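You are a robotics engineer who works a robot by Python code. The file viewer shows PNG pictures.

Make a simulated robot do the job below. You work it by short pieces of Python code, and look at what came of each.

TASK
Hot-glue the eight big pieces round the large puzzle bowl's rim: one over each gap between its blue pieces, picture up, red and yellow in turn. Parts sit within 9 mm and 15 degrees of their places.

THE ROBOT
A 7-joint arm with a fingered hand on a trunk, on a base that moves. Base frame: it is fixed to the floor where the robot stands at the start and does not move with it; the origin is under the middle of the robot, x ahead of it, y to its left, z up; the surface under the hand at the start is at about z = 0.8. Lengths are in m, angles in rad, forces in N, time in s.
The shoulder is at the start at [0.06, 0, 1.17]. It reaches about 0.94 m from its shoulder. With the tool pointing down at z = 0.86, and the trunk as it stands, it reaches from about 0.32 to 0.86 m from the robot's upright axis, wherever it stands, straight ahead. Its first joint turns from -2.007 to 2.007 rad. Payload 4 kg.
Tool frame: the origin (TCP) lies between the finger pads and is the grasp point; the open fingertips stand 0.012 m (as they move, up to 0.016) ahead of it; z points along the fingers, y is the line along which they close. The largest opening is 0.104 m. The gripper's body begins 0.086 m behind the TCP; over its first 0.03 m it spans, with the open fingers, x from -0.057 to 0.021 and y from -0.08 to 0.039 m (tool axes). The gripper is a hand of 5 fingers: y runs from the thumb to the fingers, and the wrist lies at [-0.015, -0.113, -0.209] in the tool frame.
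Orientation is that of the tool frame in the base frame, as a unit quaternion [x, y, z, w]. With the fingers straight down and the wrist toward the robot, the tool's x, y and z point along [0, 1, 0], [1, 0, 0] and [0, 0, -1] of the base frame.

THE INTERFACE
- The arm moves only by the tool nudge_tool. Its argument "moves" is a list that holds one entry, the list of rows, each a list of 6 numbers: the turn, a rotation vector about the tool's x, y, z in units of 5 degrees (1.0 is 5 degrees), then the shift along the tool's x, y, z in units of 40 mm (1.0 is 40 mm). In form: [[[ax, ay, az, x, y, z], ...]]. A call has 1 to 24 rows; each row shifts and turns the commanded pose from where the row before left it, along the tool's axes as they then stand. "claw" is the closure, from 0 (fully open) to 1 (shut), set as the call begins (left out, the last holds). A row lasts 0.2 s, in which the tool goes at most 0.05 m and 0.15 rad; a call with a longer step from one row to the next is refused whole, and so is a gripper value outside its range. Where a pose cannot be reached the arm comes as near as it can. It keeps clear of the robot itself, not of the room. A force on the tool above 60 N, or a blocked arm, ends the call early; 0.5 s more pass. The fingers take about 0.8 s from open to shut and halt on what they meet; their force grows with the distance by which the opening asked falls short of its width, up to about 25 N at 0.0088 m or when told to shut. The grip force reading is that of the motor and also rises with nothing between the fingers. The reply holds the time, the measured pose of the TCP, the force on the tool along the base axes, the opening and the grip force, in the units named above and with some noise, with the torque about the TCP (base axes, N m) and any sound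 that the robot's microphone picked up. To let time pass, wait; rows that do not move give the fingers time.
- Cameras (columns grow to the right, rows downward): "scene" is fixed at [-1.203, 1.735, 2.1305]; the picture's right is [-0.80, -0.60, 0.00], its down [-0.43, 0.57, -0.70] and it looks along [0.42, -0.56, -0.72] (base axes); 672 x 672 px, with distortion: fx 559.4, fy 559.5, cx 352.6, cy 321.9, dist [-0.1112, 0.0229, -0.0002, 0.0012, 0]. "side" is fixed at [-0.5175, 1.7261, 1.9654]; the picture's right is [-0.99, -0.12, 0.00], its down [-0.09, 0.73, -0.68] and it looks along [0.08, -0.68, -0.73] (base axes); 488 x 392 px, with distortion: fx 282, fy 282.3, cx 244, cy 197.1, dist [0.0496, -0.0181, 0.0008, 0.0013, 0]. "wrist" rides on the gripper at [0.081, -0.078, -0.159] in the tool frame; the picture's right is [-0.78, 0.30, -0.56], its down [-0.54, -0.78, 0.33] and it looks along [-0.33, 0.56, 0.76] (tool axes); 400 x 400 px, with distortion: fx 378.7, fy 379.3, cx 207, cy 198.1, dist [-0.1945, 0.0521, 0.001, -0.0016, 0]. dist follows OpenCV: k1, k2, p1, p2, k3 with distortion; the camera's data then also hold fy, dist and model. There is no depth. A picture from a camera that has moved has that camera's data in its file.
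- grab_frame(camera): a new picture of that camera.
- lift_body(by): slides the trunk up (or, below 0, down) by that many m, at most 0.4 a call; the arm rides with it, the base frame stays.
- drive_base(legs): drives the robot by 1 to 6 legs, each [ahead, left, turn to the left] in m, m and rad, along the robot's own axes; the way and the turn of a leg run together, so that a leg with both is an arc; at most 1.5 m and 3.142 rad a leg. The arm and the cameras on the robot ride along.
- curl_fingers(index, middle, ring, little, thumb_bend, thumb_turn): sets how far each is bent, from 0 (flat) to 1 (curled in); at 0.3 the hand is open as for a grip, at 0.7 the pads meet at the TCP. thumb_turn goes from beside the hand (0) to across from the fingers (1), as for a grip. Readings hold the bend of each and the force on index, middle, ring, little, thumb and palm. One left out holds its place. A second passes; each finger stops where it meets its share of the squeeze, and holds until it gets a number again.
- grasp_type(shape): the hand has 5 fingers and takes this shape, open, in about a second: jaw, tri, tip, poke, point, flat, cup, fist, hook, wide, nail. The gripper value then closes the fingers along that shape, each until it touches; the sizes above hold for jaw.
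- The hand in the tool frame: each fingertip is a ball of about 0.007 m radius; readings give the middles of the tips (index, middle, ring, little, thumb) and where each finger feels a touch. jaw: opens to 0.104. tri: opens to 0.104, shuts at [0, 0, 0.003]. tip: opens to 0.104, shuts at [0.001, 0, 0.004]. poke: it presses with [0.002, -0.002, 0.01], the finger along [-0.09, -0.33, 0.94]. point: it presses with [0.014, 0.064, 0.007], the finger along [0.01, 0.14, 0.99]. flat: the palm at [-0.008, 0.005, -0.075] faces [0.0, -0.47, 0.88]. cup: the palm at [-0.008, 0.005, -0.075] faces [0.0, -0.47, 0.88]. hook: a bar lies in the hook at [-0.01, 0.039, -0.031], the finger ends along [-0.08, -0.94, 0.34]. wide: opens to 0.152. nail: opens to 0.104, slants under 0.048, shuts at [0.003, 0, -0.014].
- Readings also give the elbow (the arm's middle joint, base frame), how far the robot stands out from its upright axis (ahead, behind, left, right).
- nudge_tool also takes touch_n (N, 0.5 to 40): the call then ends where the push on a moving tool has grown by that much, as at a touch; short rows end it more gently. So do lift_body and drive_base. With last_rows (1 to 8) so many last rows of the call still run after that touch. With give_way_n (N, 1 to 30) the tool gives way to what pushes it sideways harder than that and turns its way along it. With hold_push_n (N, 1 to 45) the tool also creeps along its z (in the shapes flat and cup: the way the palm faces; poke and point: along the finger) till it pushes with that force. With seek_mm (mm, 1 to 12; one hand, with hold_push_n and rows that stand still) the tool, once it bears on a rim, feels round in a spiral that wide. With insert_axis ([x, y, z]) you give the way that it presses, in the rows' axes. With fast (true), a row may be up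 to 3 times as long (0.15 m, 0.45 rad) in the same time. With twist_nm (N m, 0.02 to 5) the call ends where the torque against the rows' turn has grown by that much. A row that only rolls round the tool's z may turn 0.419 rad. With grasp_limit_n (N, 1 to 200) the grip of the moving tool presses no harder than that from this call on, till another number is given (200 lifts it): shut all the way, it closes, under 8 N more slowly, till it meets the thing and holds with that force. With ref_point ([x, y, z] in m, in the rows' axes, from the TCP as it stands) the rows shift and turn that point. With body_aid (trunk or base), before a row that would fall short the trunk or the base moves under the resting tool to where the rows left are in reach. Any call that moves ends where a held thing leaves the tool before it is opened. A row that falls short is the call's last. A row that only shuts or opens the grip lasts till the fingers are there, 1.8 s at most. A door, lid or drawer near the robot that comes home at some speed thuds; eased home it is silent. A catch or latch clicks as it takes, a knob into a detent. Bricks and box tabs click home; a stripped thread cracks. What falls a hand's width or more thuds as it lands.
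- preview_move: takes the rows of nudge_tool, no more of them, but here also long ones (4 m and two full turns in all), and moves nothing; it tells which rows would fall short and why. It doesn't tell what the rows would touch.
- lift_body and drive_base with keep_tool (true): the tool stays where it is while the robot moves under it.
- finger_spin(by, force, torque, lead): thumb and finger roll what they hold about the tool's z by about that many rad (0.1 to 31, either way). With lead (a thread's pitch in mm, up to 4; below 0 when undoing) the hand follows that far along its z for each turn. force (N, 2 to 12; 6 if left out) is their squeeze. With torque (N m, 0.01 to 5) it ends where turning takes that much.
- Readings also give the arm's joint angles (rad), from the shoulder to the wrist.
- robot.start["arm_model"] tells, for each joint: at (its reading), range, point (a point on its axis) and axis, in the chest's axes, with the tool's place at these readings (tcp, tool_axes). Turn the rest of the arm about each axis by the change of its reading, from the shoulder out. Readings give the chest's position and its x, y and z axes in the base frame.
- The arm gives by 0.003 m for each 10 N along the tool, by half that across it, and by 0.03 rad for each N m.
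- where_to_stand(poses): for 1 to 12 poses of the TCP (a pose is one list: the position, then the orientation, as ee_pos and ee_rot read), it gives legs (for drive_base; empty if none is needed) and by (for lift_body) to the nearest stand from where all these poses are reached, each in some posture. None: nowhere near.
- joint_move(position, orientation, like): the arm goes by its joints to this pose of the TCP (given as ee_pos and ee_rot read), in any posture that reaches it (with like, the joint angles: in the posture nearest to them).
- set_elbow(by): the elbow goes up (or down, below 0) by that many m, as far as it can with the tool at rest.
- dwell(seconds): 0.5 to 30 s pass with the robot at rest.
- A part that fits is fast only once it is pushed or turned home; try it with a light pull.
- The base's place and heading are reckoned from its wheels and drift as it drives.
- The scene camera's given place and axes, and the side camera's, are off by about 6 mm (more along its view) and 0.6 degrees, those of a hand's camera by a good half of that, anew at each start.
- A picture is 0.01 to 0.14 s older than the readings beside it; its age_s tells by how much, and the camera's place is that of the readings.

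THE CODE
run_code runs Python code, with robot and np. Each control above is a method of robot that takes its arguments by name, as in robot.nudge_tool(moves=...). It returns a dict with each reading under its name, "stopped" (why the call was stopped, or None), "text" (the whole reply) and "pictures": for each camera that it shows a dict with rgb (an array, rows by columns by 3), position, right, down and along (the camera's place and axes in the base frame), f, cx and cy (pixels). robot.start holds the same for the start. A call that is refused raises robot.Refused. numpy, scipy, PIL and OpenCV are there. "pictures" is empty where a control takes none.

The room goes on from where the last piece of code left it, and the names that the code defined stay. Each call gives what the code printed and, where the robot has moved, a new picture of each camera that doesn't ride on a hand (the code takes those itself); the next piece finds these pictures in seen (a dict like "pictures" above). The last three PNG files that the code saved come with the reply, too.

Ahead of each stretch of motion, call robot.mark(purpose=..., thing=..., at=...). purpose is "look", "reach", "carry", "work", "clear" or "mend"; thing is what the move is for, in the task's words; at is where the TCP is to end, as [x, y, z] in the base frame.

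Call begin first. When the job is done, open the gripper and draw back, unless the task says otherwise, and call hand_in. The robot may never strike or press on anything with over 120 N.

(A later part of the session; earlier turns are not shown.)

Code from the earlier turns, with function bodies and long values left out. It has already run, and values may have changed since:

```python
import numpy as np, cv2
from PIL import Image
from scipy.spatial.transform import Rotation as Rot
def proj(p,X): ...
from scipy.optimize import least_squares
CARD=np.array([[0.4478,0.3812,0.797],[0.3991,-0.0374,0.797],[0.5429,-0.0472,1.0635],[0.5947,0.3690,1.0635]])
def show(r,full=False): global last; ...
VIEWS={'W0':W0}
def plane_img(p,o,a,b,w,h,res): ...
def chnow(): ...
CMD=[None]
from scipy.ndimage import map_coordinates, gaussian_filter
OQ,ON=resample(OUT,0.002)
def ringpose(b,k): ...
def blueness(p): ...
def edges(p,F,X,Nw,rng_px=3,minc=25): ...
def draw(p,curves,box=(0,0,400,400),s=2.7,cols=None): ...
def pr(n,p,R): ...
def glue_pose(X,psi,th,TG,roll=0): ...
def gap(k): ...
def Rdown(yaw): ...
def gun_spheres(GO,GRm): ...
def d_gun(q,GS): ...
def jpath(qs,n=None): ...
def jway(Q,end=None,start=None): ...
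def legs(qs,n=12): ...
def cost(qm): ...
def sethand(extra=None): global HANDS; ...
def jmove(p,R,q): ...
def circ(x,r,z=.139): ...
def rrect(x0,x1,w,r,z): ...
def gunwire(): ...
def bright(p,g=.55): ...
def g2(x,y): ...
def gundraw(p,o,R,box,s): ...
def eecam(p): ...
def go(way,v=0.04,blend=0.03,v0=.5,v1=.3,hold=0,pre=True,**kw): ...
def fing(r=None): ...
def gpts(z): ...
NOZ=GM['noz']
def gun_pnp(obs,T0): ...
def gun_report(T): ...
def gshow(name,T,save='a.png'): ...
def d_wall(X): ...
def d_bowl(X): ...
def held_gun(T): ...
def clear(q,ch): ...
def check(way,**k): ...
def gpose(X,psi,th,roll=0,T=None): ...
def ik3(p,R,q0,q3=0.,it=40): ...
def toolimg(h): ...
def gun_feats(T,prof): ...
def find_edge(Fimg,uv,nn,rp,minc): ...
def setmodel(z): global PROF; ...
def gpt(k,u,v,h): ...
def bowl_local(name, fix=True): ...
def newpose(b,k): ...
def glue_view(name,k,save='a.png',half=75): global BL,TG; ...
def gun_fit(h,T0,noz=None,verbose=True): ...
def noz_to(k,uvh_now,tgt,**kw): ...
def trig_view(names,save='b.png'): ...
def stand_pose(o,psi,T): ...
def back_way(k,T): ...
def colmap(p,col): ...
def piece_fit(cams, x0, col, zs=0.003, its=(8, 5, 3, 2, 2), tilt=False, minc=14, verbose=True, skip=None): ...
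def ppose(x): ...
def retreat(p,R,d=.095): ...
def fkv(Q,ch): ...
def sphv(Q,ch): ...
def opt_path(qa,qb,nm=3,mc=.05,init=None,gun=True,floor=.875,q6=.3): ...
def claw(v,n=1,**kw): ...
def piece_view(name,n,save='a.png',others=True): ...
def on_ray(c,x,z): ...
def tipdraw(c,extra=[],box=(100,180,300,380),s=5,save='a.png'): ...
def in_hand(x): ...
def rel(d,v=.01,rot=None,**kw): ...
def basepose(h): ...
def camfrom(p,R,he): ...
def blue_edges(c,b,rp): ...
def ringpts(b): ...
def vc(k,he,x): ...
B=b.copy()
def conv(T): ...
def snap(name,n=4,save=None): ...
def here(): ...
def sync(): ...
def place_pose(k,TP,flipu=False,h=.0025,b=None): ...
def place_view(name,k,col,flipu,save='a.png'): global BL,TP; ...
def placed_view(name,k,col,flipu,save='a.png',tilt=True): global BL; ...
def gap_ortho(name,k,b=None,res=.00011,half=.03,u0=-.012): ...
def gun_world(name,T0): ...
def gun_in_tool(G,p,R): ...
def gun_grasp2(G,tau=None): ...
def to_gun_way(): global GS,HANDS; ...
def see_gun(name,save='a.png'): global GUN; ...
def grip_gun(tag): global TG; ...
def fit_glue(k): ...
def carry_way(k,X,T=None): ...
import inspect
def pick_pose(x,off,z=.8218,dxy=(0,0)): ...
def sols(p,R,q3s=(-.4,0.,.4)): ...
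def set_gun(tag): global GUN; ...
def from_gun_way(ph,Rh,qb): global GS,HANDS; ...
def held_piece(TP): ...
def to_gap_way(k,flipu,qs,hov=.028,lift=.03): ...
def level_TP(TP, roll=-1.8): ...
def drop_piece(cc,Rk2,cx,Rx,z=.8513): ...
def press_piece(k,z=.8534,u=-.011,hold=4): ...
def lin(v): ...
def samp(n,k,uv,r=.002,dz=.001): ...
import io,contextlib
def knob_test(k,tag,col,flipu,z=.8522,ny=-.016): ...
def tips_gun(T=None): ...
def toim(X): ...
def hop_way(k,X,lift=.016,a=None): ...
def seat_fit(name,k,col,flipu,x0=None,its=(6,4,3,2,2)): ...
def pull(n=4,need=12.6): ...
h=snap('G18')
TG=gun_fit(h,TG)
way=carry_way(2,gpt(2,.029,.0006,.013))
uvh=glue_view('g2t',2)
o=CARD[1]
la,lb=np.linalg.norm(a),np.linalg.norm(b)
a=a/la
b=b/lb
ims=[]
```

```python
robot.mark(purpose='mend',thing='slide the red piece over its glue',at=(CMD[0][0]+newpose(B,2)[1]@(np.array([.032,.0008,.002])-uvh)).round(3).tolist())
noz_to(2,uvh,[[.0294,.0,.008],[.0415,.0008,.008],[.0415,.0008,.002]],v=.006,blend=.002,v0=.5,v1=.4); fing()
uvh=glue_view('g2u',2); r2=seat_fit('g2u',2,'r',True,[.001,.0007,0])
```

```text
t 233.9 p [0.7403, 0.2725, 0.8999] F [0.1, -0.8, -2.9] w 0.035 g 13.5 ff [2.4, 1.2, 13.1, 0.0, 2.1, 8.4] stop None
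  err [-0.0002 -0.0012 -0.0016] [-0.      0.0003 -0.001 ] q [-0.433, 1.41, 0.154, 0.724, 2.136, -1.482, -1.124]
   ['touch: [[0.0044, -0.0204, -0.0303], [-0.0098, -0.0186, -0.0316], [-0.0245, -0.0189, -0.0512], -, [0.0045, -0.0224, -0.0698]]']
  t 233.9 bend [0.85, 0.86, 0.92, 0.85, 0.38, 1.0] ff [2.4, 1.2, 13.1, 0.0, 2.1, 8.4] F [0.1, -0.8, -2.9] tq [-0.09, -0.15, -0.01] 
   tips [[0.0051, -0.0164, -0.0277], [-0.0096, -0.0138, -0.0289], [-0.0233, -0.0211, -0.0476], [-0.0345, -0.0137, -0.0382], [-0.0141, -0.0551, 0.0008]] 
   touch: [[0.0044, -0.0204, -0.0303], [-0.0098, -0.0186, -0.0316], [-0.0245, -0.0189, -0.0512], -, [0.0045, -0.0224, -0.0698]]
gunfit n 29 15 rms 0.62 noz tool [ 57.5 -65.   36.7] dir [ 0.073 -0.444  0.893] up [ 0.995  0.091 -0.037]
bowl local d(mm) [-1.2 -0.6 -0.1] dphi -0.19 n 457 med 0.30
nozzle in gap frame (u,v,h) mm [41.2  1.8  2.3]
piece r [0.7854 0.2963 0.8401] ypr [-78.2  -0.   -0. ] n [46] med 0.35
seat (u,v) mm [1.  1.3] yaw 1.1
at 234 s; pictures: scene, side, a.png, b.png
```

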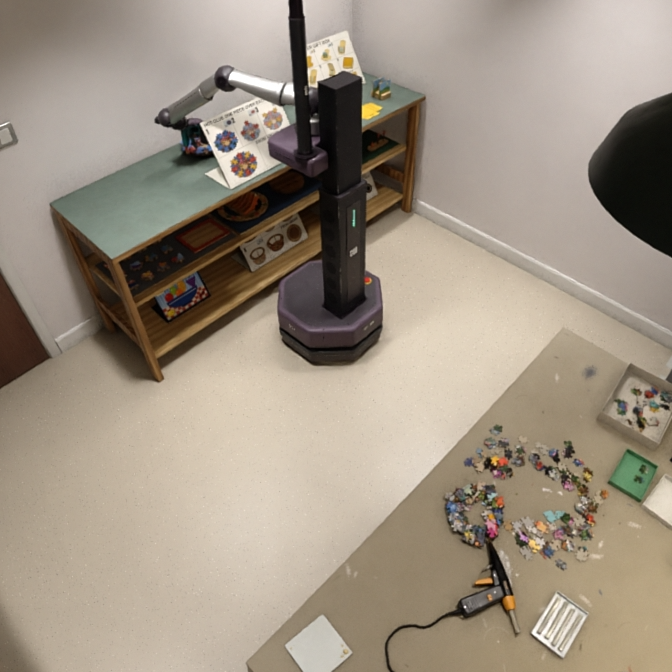

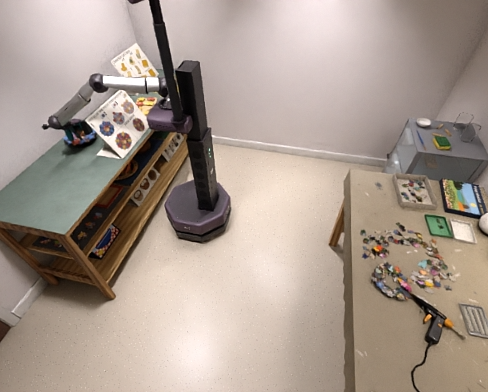

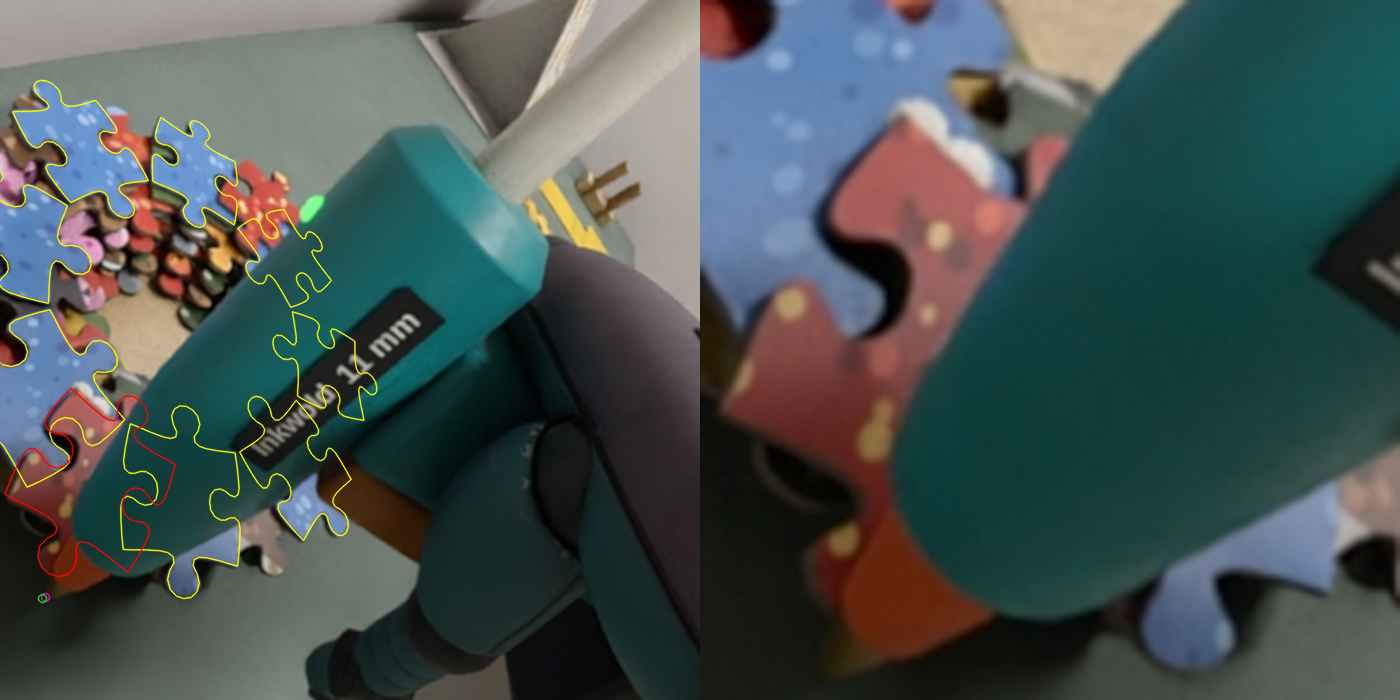

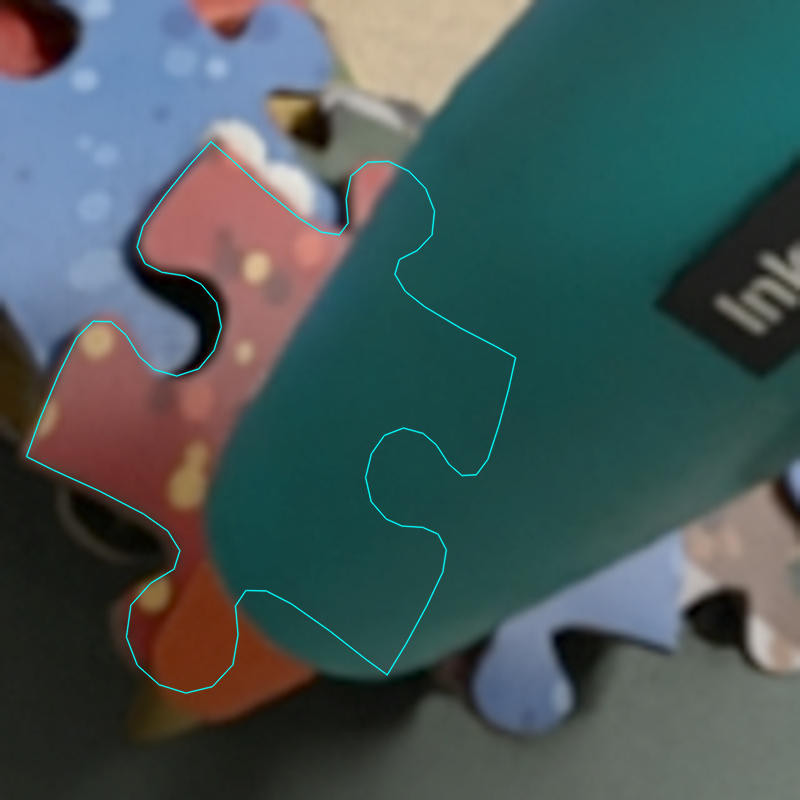

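```python
noz_to(2,uvh,[[.039,.0018,.0019],[.0325,.0018,.0019]],v=.003,blend=.001,v0=.8,v1=.6); u0=np.array([.0325,.0018,.0019])
noz_to(2,u0,[[.034,.0018,.010],[-.009,-.002,.010],[-.009,-.002,.0075]],v=.015,blend=.003,v0=.4,v1=.3); fing()
uvh=glue_view('g2v',2); r2=seat_fit('g2v',2,'r',True,[-.004,.001,0],its=(9,6,4,3,2))
```

```text
t 235.1 p [0.7421, 0.2641, 0.8989] F [1.2, 0.2, -3.2] w 0.035 g 13.6 ff [2.2, 1.4, 12.9, 0.0, 2.2, 8.4] stop None
  err [-0.0001 -0.001  -0.0023] [0.0022 0.001  0.0028] q [-0.419, 1.408, 0.154, 0.733, 2.131, -1.47, -1.127]
   ['touch: [[0.0042, -0.0202, -0.031], [-0.0107, -0.0184, -0.0328], [-0.0245, -0.0189, -0.0512], -, [0.0048, -0.022, -0.0696]]']
t 236.9 p [0.7546, 0.2251, 0.9063] F [-0.2, -0.1, -3.9] w 0.035 g 14.3 ff [2.3, 1.3, 12.9, 0.0, 2.1, 8.4] stop None
  err [ 0.0008  0.     -0.0005] [-0.      0.0003 -0.001 ] q [-0.354, 1.388, 0.15, 0.757, 2.105, -1.426, -1.161]
   ['touch: [[0.0039, -0.0197, -0.0306], [-0.0099, -0.0196, -0.0322], [-0.0232, -0.0193, -0.0512], -, [0.0044, -0.0221, -0.0696]]']
  t 236.9 bend [0.85, 0.86, 0.92, 0.85, 0.38, 1.0] ff [2.3, 1.3, 12.9, 0.0, 2.1, 8.4] F [-0.2, -0.1, -3.9] tq [-0.09, -0.18, -0.02] 
   tips [[0.0049, -0.0168, -0.0276], [-0.0096, -0.0138, -0.0289], [-0.0233, -0.0211, -0.0476], [-0.0345, -0.0137, -0.0382], [-0.0141, -0.0551, 0.0008]] 
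   touch: [[0.0039, -0.0197, -0.0306], [-0.0099, -0.0196, -0.0322], [-0.0232, -0.0193, -0.0512], -, [0.0044, -0.0221, -0.0696]]
gunfit n 32 15 rms 0.65 noz tool [ 57.2 -64.6  37.5] dir [ 0.073 -0.45   0.89 ] up [ 0.997  0.065 -0.049]
bowl local d(mm) [-1.   0.2  0.1] dphi -0.24 n 394 med 0.32
nozzle in gap frame (u,v,h) mm [-9.6 -1.9  6.8]
piece r [0.7874 0.29   0.8403] ypr [-79.3   0.    0. ] n [49] med 0.31
seat (u,v) mm [-6.3  0.9] yaw -0.0
at 237 s; pictures: scene, side, a.png, b.png
```

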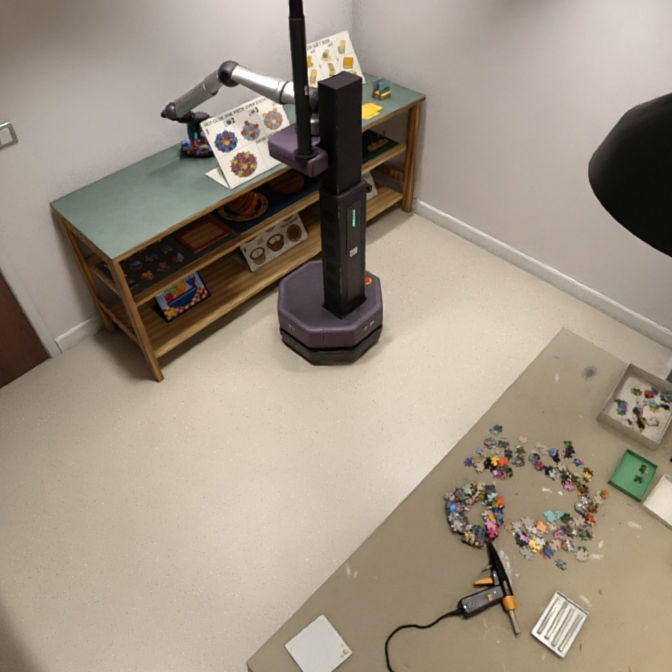

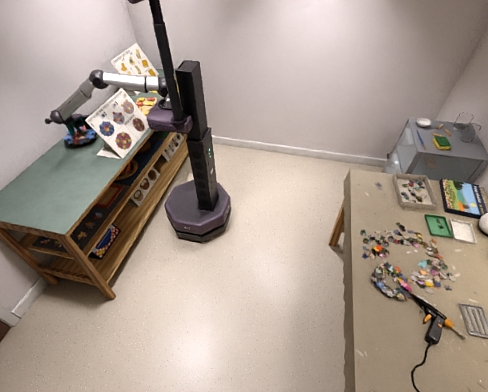

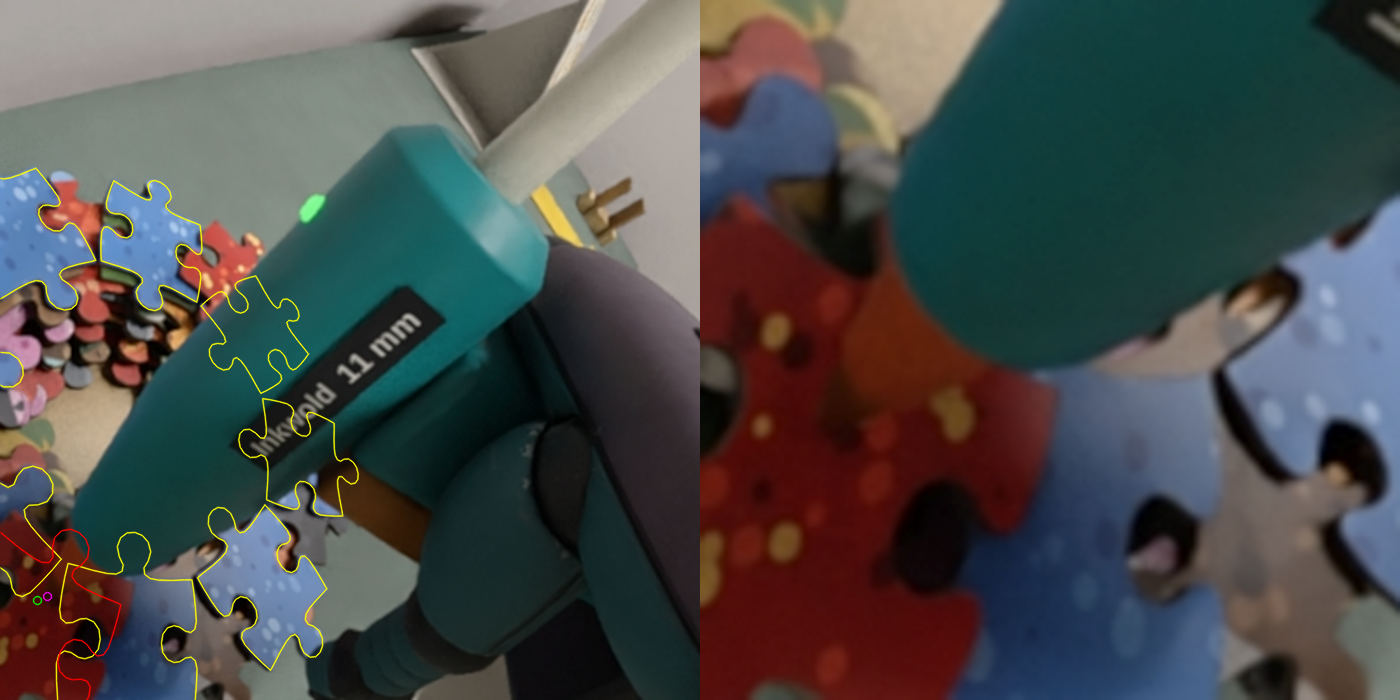

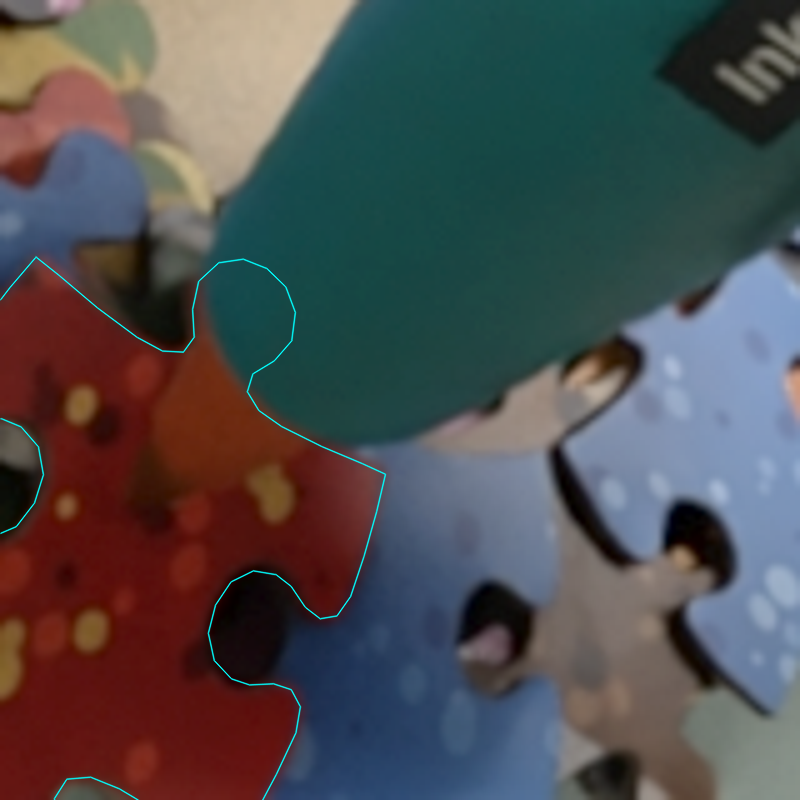

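```python
def bowl_tilt(name):
    h=VIEWS[name]; c=eecam(h); F=blueness(c); I=c['rgb'].astype(float)
    with contextlib.redirect_stdout(io.StringIO()): b=bowl_local(name)
    z=np.zeros(6); Q=OQ*b[6]+b[7]*ON; X0=[ringpose(b,k)[0]+Q@ringpose(b,k)[1][:,:2].T for k in range(8)]; N0=[ON@ringpose(b,k)[1][:,:2].T for k in range(8)]; X0=np.vstack(X0); N0=np.vstack(N0)
    def XX(z): return (X0-b[:3])@Rot.from_rotvec(z[3:]).as_matrix().T+b[:3]+z[:3]
    for rp in (4,3,2,2):
        X=XX(z); uv,nn,ok=edges(c,F,X,N0,rp,20); ui=proj(c,X-N0*.003)
        ins=np.c_[[map_coordinates(I[...,j],[ui[:,1],ui[:,0]],order=1) for j in range(3)]].T; ok&=(ins[:,2]>ins[:,1]*1.18)&(ins[:,2]>ins[:,0]*1.4)
        z=least_squares(lambda z:((proj(c,XX(z)[ok])-uv[ok])*nn[ok]).sum(1),z,loss='soft_l1',f_scale=.5,x_scale='jac').x
    print(name,'centre',(b[:3]+z[:3]).round(4),'tilt deg',np.degrees(z[3:5]).round(2),'phi %.2f'%np.degrees(b[5]+z[5]),ok.sum())
for n in ['g2n','g2o','g2p','g2q','g2t','g2v','l2c','l2d','l2e','l2f']: bowl_tilt(n)
Image.fromarray(draw(bright(VIEWS['G13'],.8),[],(260,0,400,100),9)).save('a.png')
```

```text
g2n centre [0.8029 0.2122 0.8374] tilt deg [-0.14 -0.01] phi -10.23 446
g2o centre [0.8039 0.2126 0.8372] tilt deg [-0.25  0.16] phi -10.26 383
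g2p centre [0.8036 0.2129 0.8376] tilt deg [-0.35  0.09] phi -11.28 408
g2q centre [0.803  0.2134 0.8375] tilt deg [-0.02 -0.08] phi -11.67 430
g2t centre [0.8028 0.2124 0.8384] tilt deg [-0.07 -0.05] phi -11.64 437
g2v centre [0.8028 0.2133 0.8379] tilt deg [-0.22  0.11] phi -11.80 395
l2c centre [0.8028 0.2122 0.8381] tilt deg [-0.18  0.4 ] phi -10.64 249
l2d centre [0.8041 0.2123 0.838 ] tilt deg [-0.13  0.4 ] phi -10.64 248
l2e centre [0.8031 0.2119 0.8372] tilt deg [-0.12  0.35] phi -10.63 251
l2f centre [0.804  0.2119 0.8384] tilt deg [-0.05  0.26] phi -10.40 259
at 237 s; pictures: a.png
```

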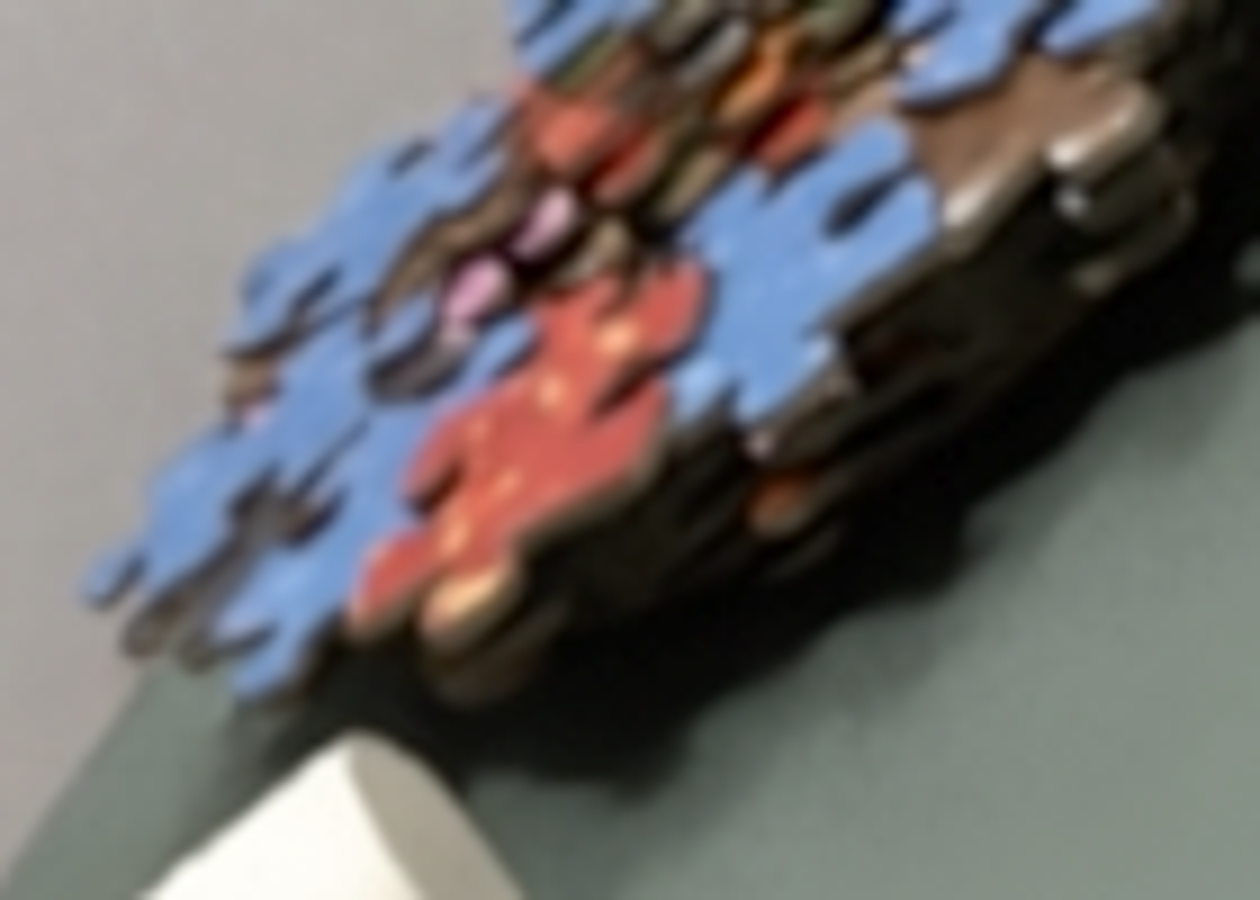

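```python
sync(); ch=chnow(); sethand(held_gun(TG)); p,R=CMD[0]; n=p+R@(TG[0]+TG[1]@NOZ); Rk=newpose(B,2)[1]
a=(11.4,92,2); n1=n+Rk@(np.array([-.012,0,.007])-uvh); n2=n+Rk@(np.array([-.0125,.002,-.0012])-uvh)
way=[gpose(n1,*a),gpose(n2,*a)]; s,ps,o=check(way,v=.01,blend=.001)
assert o[:,1].min()>.03
robot.mark(purpose='work',thing='press the red piece into the glue',at=way[-1][0].round(3).tolist())
go(way[:1],v=.02,v0=.6,v1=.4); go(way[1:],v=.003,v0=1,v1=.7,hold=2); fing()
uvh=glue_view('g2w',2); tips_gun(); bowl_tilt('g2w')
```

```text
10 rows; ikerr 0.0001 clear card/wall/table/bowl [ 0.0162  0.1108  0.0356 -0.0043] q [-0.45  1.4   0.06  0.83  2.01 -1.43 -1.01] maxdq [0.01 0.01 0.01 0.01 0.01 0.   0.02] q2max 1.4
Traceback (most recent call last):
  File "code147", line 4, in <module>
    assert o[:,1].min()>.03
           ^^^^^^^^^^^^^^^^
AssertionError
at 237 s; pictures: none, as the robot has not moved
```

```python
robot.mark(purpose='work',thing='press the red piece into the glue',at=(CMD[0][0]+Rk@(np.array([-.0125,.002,-.0012])-uvh)).round(3).tolist())
noz_to(2,uvh,[[-.012,-.001,.0045],[-.0128,.0015,-.0012]],v=.003,blend=.001,v0=1,v1=.7,hold=2); fing()
uvh=glue_view('g2w',2); tips_gun(); bowl_tilt('g2w')
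```

```text
t 238.3 p [0.7512, 0.2208, 0.8999] F [-1.3, -1.2, 2.4] w 0.0349 g 14.8 ff [1.5, 0.9, 12.1, 0.0, 2.3, 12.9] stop None
  err [-0.0002 -0.0007  0.0025] [ 0.0079 -0.0052  0.002 ] q [-0.358, 1.382, 0.122, 0.782, 2.129, -1.396, -1.147]
   ['touch: [[0.0045, -0.0203, -0.0322], [-0.0098, -0.02, -0.0331], [-0.0239, -0.0189, -0.0509], -, [0.0057, -0.0236, -0.0691]]']
  t 238.3 bend [0.86, 0.86, 0.92, 0.85, 0.38, 1.0] ff [1.5, 0.9, 12.1, 0.0, 2.3, 12.9] F [-0.84, -1.53, 1.6] tq [0.16, -0.33, -0.03] 
   tips [[0.0049, -0.0168, -0.0276], [-0.0102, -0.0146, -0.03], [-0.0233, -0.0211, -0.0476], [-0.0345, -0.0137, -0.0382], [-0.0141, -0.0551, 0.0008]] 
   touch: [[0.0045, -0.0203, -0.0322], [-0.0098, -0.02, -0.0331], [-0.0239, -0.0189, -0.0509], -, [0.0057, -0.0236, -0.0691]]
gunfit n 32 14 rms 0.61 noz tool [ 60.6 -65.6  33.9] dir [ 0.103 -0.465  0.879] up [ 0.994  0.079 -0.075]
bowl local d(mm) [-1.9  0.2  0.5] dphi -2.22 n 413 med 0.39
nozzle in gap frame (u,v,h) mm [-11.4  -1.4   3.7]
tau -27.9 pitch 5.9 tips in gun [[30.3, -16.0, 88.4], [25.6, -17.4, 73.8], [11.8, -3.8, 61.5], [15.4, -15.1, 50.3], [71.1, 3.7, 64.4]]
g2w centre [0.8018 0.2132 0.8381] tilt deg [-0.64  0.19] phi -13.70 412
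at 238 s; pictures: scene, side, a.png
```

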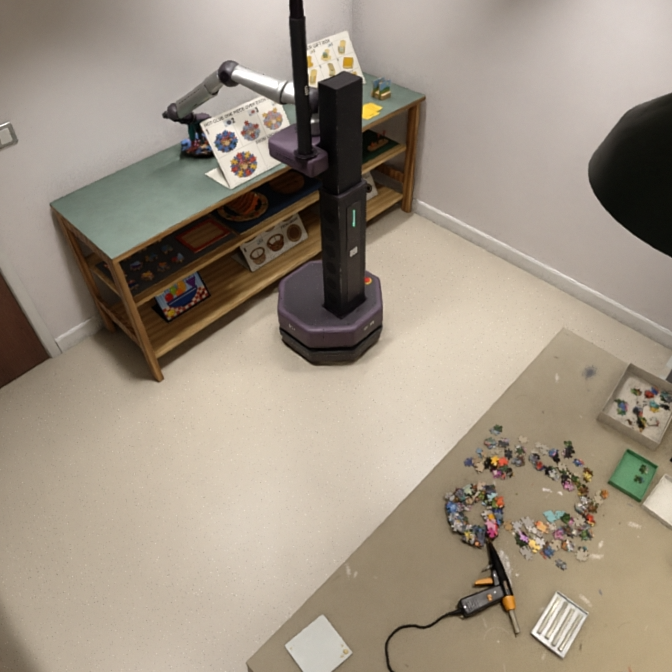

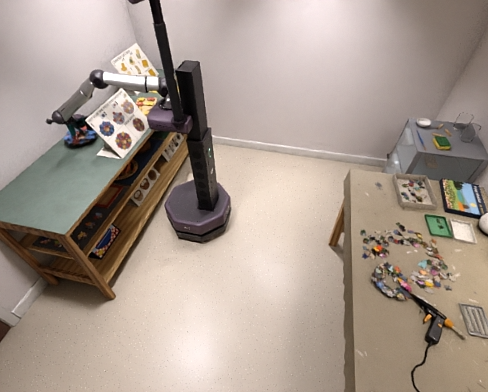

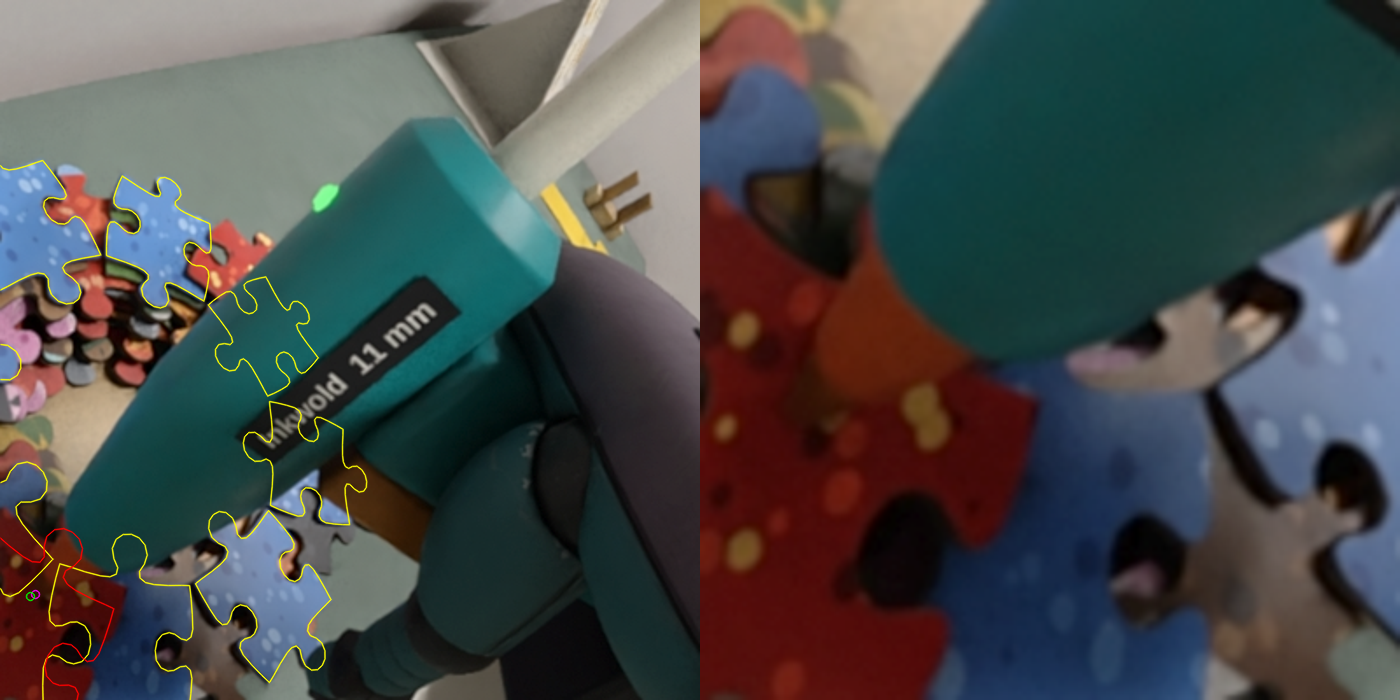

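```python
show(robot.dwell(seconds=12)); fing()
p,R=CMD[0]; robot.mark(purpose='work',thing='check the bond of the red piece',at=(p+Rk@[.034,0,.004]).round(3).tolist())
u0=np.array([-.0128,.0015,-.0012])
noz_to(2,u0,[[-.012,-.001,.012],[.022,-.003,.012],[.022,-.003,.009]],v=.014,blend=.003,v0=.4,v1=.3); fing(); sync()
uvh=glue_view('g2x',2); tips_gun(); bowl_tilt('g2x'); B[:]=BL; B[2]=.8379; r2=seat_fit('g2x',2,'r',True,[-.006,.001,0])
```

```text
t 250.5 p [0.7511, 0.2205, 0.8996] F [-1.0, -1.9, 2.0] w 0.0349 g 14.9 ff [1.4, 0.8, 12.4, 0.2, 2.3, 12.8] stop None
  t 250.5 bend [0.86, 0.86, 0.92, 0.85, 0.38, 1.0] ff [1.4, 0.8, 12.4, 0.2, 2.3, 12.8] F [-0.51, -1.47, 1.65] tq [0.17, -0.33, -0.01] 
   tips [[0.0049, -0.0168, -0.0276], [-0.0102, -0.0146, -0.03], [-0.0233, -0.0211, -0.0476], [-0.0345, -0.0137, -0.0382], [-0.0141, -0.0551, 0.0008]] 
   touch: [[0.0044, -0.0199, -0.0321], [-0.01, -0.0201, -0.0329], [-0.0235, -0.0197, -0.0514], -, [0.0046, -0.0231, -0.0689]]
t 252.3 p [0.7477, 0.2564, 0.9078] F [0.0, 0.3, -3.9] w 0.0349 g 14.3 ff [1.8, 1.1, 13.0, 0.3, 2.2, 10.0] stop None
  err [-0.0015 -0.0002  0.0002] [-0.001   0.0019  0.0017] q [-0.407, 1.398, 0.145, 0.724, 2.135, -1.468, -1.152]
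   ['touch: [[0.0039, -0.02, -0.0309], [-0.0107, -0.0201, -0.0323], [-0.0235, -0.019, -0.0501], -, [0.0043, -0.0237, -0.0686]]']
  t 252.3 bend [0.85, 0.86, 0.92, 0.85, 0.38, 1.0] ff [1.8, 1.1, 13.0, 0.3, 2.2, 10.0] F [0.0, 0.3, -3.9] tq [-0.06, -0.17, -0.01] 
   tips [[0.0049, -0.0168, -0.0276], [-0.0102, -0.0146, -0.03], [-0.0233, -0.0211, -0.0476], [-0.0345, -0.0137, -0.0382], [-0.0141, -0.0551, 0.0008]] 
   touch: [[0.0039, -0.02, -0.0309], [-0.0107, -0.0201, -0.0323], [-0.0235, -0.019, -0.0501], -, [0.0043, -0.0237, -0.0686]]
gunfit n 29 14 rms 0.62 noz tool [ 59.8 -66.4  34. ] dir [ 0.093 -0.46   0.883] up [ 0.994  0.088 -0.059]
bowl local d(mm) [-2.3  0.9 -0.2] dphi -2.26 n 462 med 0.31
nozzle in gap frame (u,v,h) mm [24.2 -3.1 11.6]
tau -27.5 pitch 5.3 tips in gun [[30.5, -17.9, 88.7], [26.0, -19.5, 74.0], [12.2, -6.2, 61.5], [16.0, -17.7, 50.4], [71.4, 1.8, 64.8]]
g2x centre [0.8015 0.214  0.8377] tilt deg [-0.12  0.05] phi -13.81 460
piece r [0.7891 0.2917 0.84  ] ypr [-80.5  -0.    0. ] n [54] med 0.25
seat (u,v) mm [-5.9  0.5] yaw 0.8
at 252 s; pictures: scene, side, a.png, b.png
```

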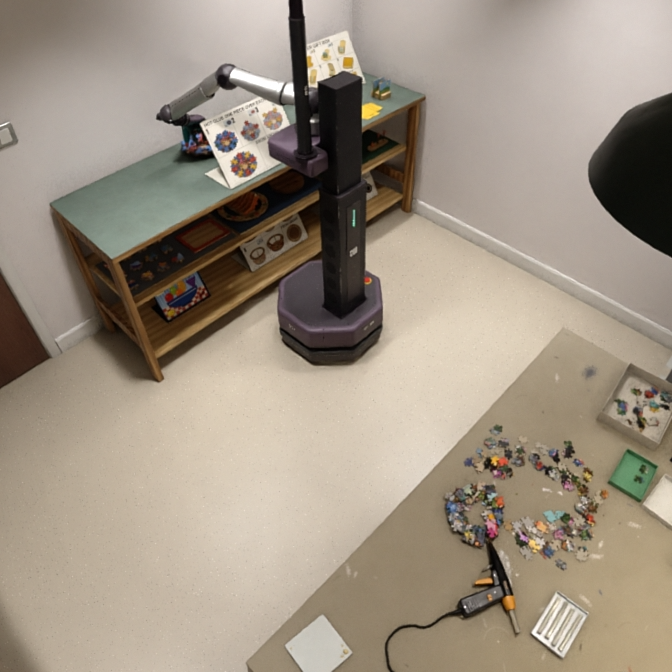

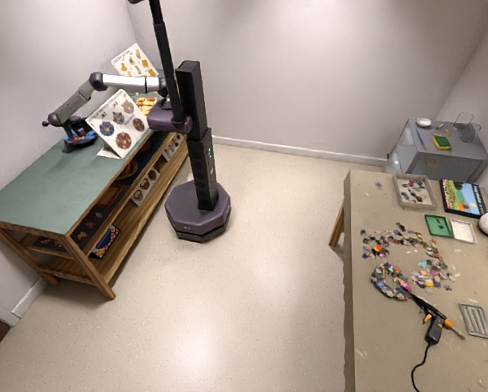

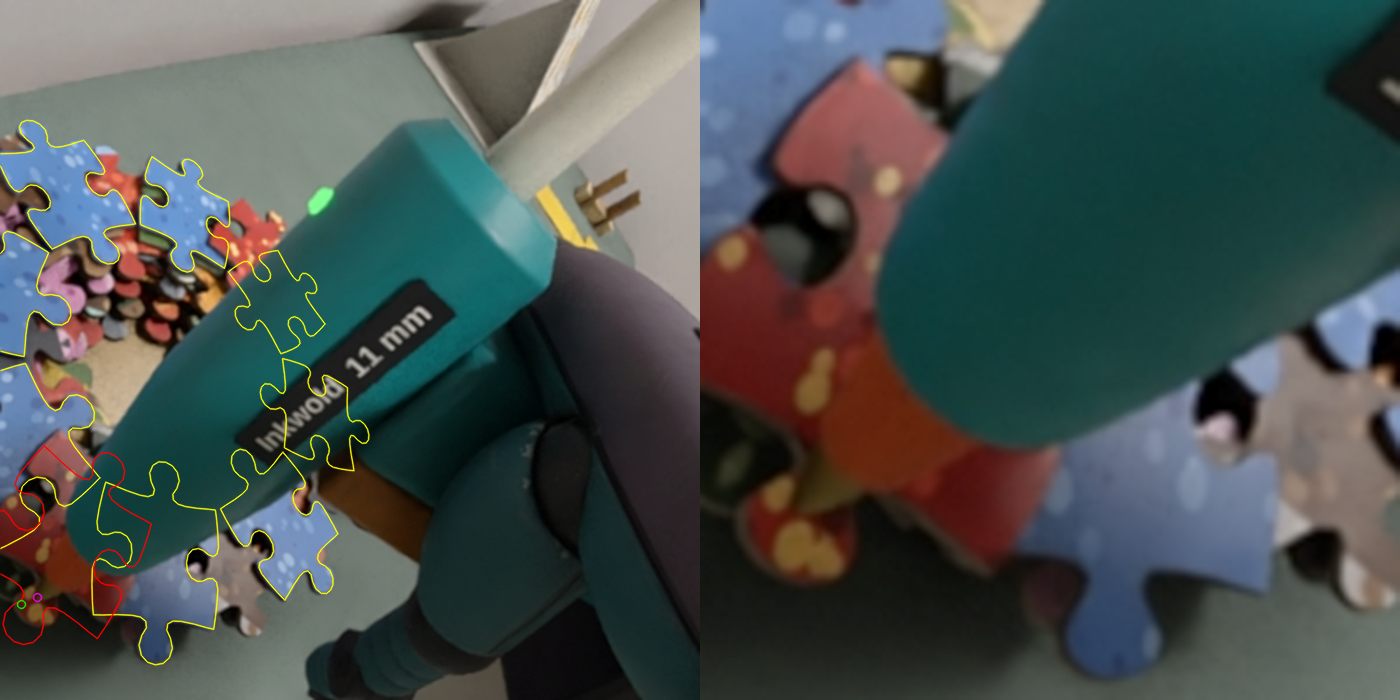

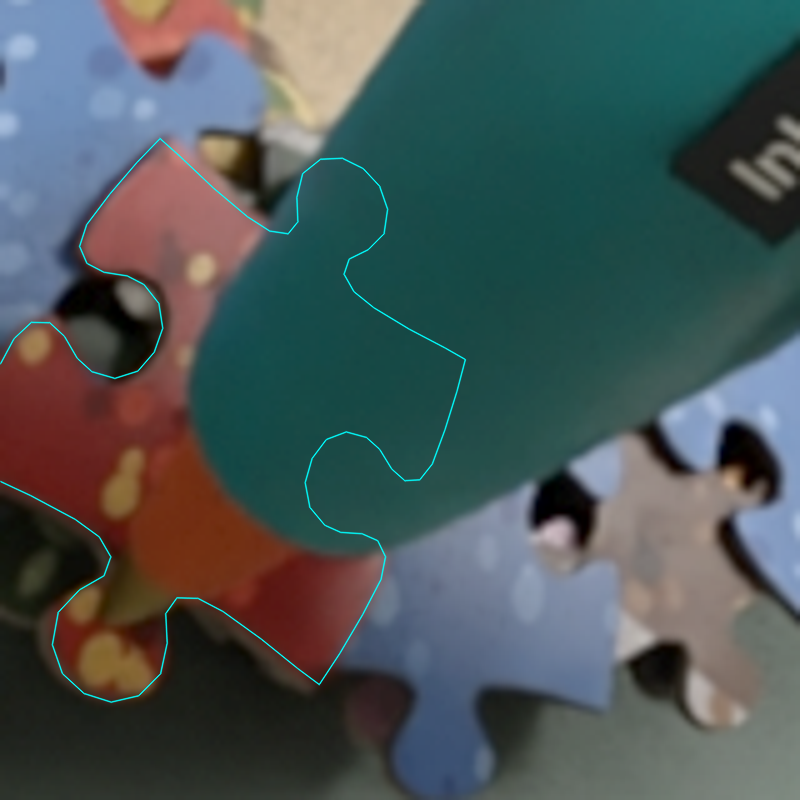

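```python
noz_to(2,uvh,[[.0238,.001,.008],[.0238,.001,.0032]],v=.004,blend=.002,v0=.8,v1=.4,hold=3); fing()
uvh=glue_view('g2y',2); bowl_tilt('g2y')
Image.fromarray(np.hstack([draw(bright(VIEWS[n],.7),[],(0,200,150,370),4.6) for n in ('g2x','g2y')])).save('b.png')
```

```text
t 253.7 p [0.7445, 0.2555, 0.8997] F [0.3, 0.7, -3.8] w 0.0349 g 14.5 ff [1.7, 1.0, 13.0, 0.2, 2.4, 10.0] stop None
  err [-0.0006 -0.0003  0.0007] [-0.0024 -0.0001  0.0026] q [-0.405, 1.405, 0.147, 0.74, 2.129, -1.456, -1.134]
   ['touch: [[0.0037, -0.0213, -0.0317], [-0.0101, -0.0197, -0.0331], [-0.0233, -0.0195, -0.0511], -, [0.0049, -0.0232, -0.0692]]']
  t 253.7 bend [0.86, 0.86, 0.92, 0.85, 0.38, 1.0] ff [1.7, 1.0, 13.0, 0.2, 2.4, 10.0] F [-0.22, 0.04, -3.28] tq [-0.04, -0.15, 0.0] 
   tips [[0.0049, -0.0168, -0.0276], [-0.0102, -0.0146, -0.03], [-0.0233, -0.0211, -0.0476], [-0.0345, -0.0137, -0.0382], [-0.0141, -0.0551, 0.0008]] 
   touch: [[0.0037, -0.0213, -0.0317], [-0.0101, -0.0197, -0.0331], [-0.0233, -0.0195, -0.0511], -, [0.0049, -0.0232, -0.0692]]
gunfit n 28 15 rms 0.50 noz tool [ 60.4 -67.6  33.4] dir [ 0.097 -0.469  0.878] up [ 0.994  0.09  -0.062]
bowl local d(mm) [-0.4  0.1  0.4] dphi 0.00 n 440 med 0.31
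nozzle in gap frame (u,v,h) mm [25.   0.3  2.5]
g2y centre [0.8011 0.214  0.8382] tilt deg [-0.1  -0.05] phi -13.75 440
at 254 s; pictures: scene, side, a.png, b.png
```

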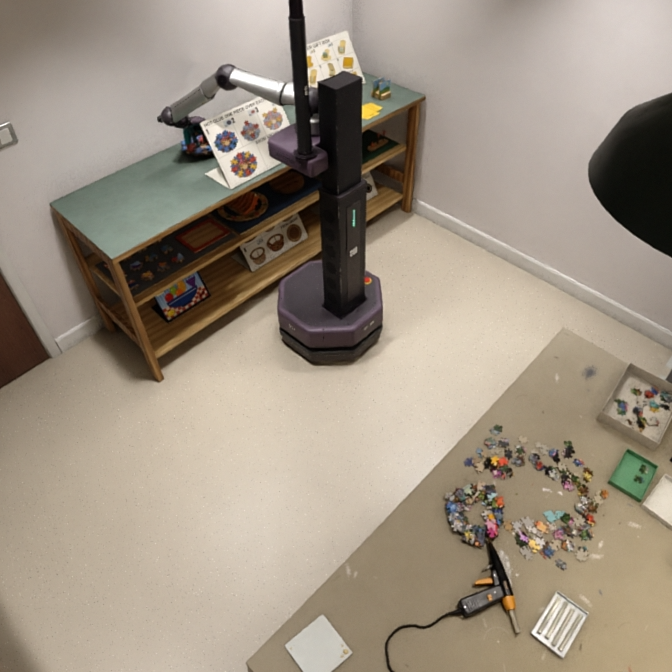

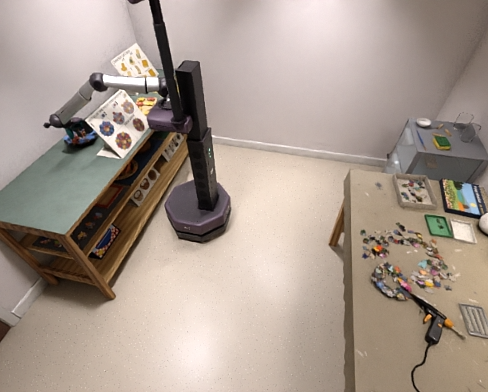

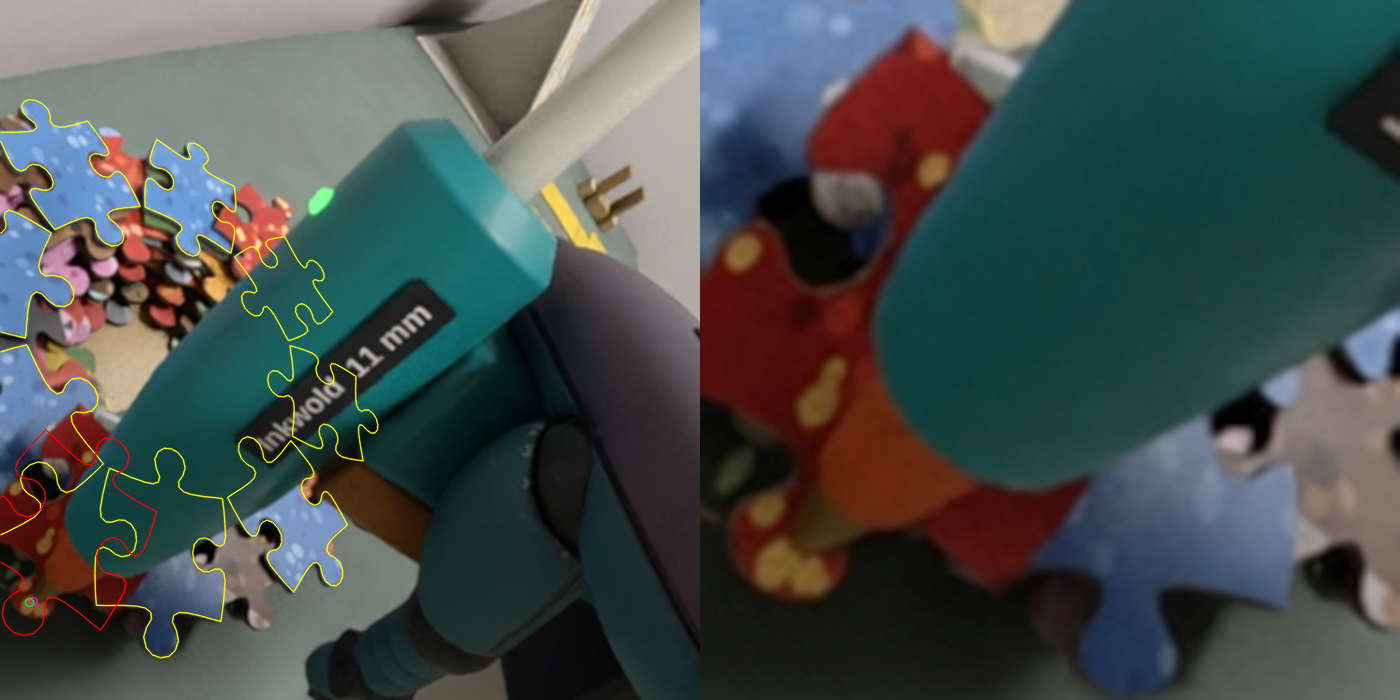

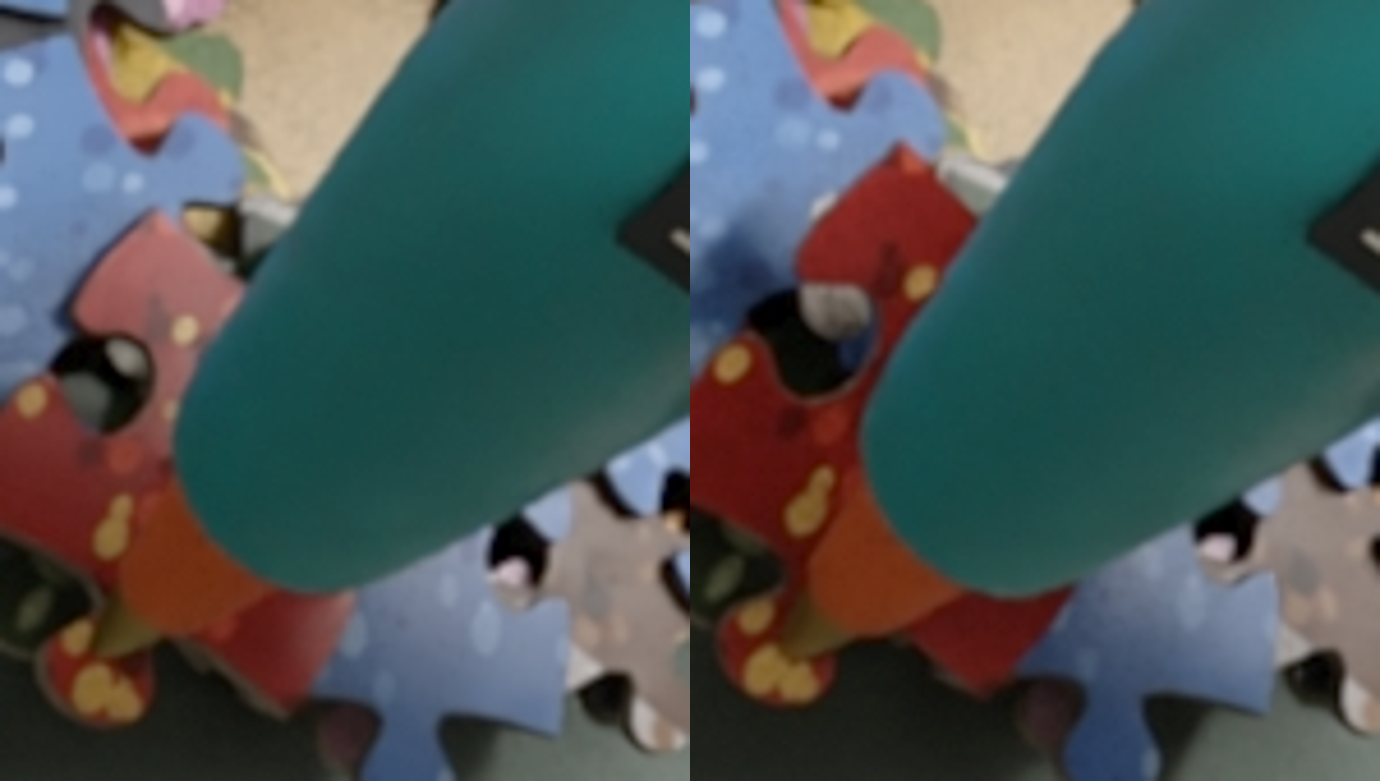

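```python
robot.mark(purpose='mend',thing='slide the loose red piece aside for new glue',at=(CMD[0][0]+newpose(B,2)[1]@(np.array([0,-.017,.003])-uvh)).round(3).tolist())
noz_to(2,uvh,[[.025,.0003,.016],[-.046,.0003,.016],[-.046,.0003,.002]],v=.016,blend=.004,v0=.25,v1=.2); fing()
uvh=glue_view('g2z',2); r2=seat_fit('g2z',2,'r',True,[-.006,.001,0])
```

```text
t 256.2 p [0.7546, 0.1842, 0.8982] F [1.0, -0.5, -3.9] w 0.0349 g 13.8 ff [1.8, 1.0, 13.0, 0.3, 2.2, 9.8] stop None
  err [-0.0012 -0.0014 -0.0003] [-0.0024 -0.0001  0.0026] q [-0.304, 1.375, 0.112, 0.812, 2.105, -1.351, -1.162]
   ['touch: [[0.0049, -0.0206, -0.0311], [-0.0101, -0.0205, -0.0328], [-0.0236, -0.0189, -0.0513], -, [0.0049, -0.0227, -0.0689]]']
  t 256.2 bend [0.85, 0.86, 0.92, 0.85, 0.38, 1.0] ff [1.8, 1.0, 13.0, 0.3, 2.2, 9.8] F [1.0, -0.5, -3.9] tq [-0.06, -0.14, -0.04] 
   tips [[0.0049, -0.0168, -0.0276], [-0.0102, -0.0146, -0.03], [-0.0233, -0.0211, -0.0476], [-0.0345, -0.0137, -0.0382], [-0.0141, -0.0551, 0.0008]] 
   touch: [[0.0049, -0.0206, -0.0311], [-0.0101, -0.0205, -0.0328], [-0.0236, -0.0189, -0.0513], -, [0.0049, -0.0227, -0.0689]]
gunfit n 32 14 rms 0.60 noz tool [ 60.  -66.8  34.7] dir [ 0.098 -0.474  0.875] up [ 0.995  0.069 -0.075]
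bowl local d(mm) [-1.5 -1.  -0.8] dphi 0.13 n 332 med 0.41
nozzle in gap frame (u,v,h) mm [-47.    1.1   1.8]
piece r [0.7853 0.2906 0.8394] ypr [-77.4   0.   -0. ] n [16] med 0.46
seat (u,v) mm [-5.5  2.7] yaw 3.8
at 256 s; pictures: scene, side, a.png, b.png
```

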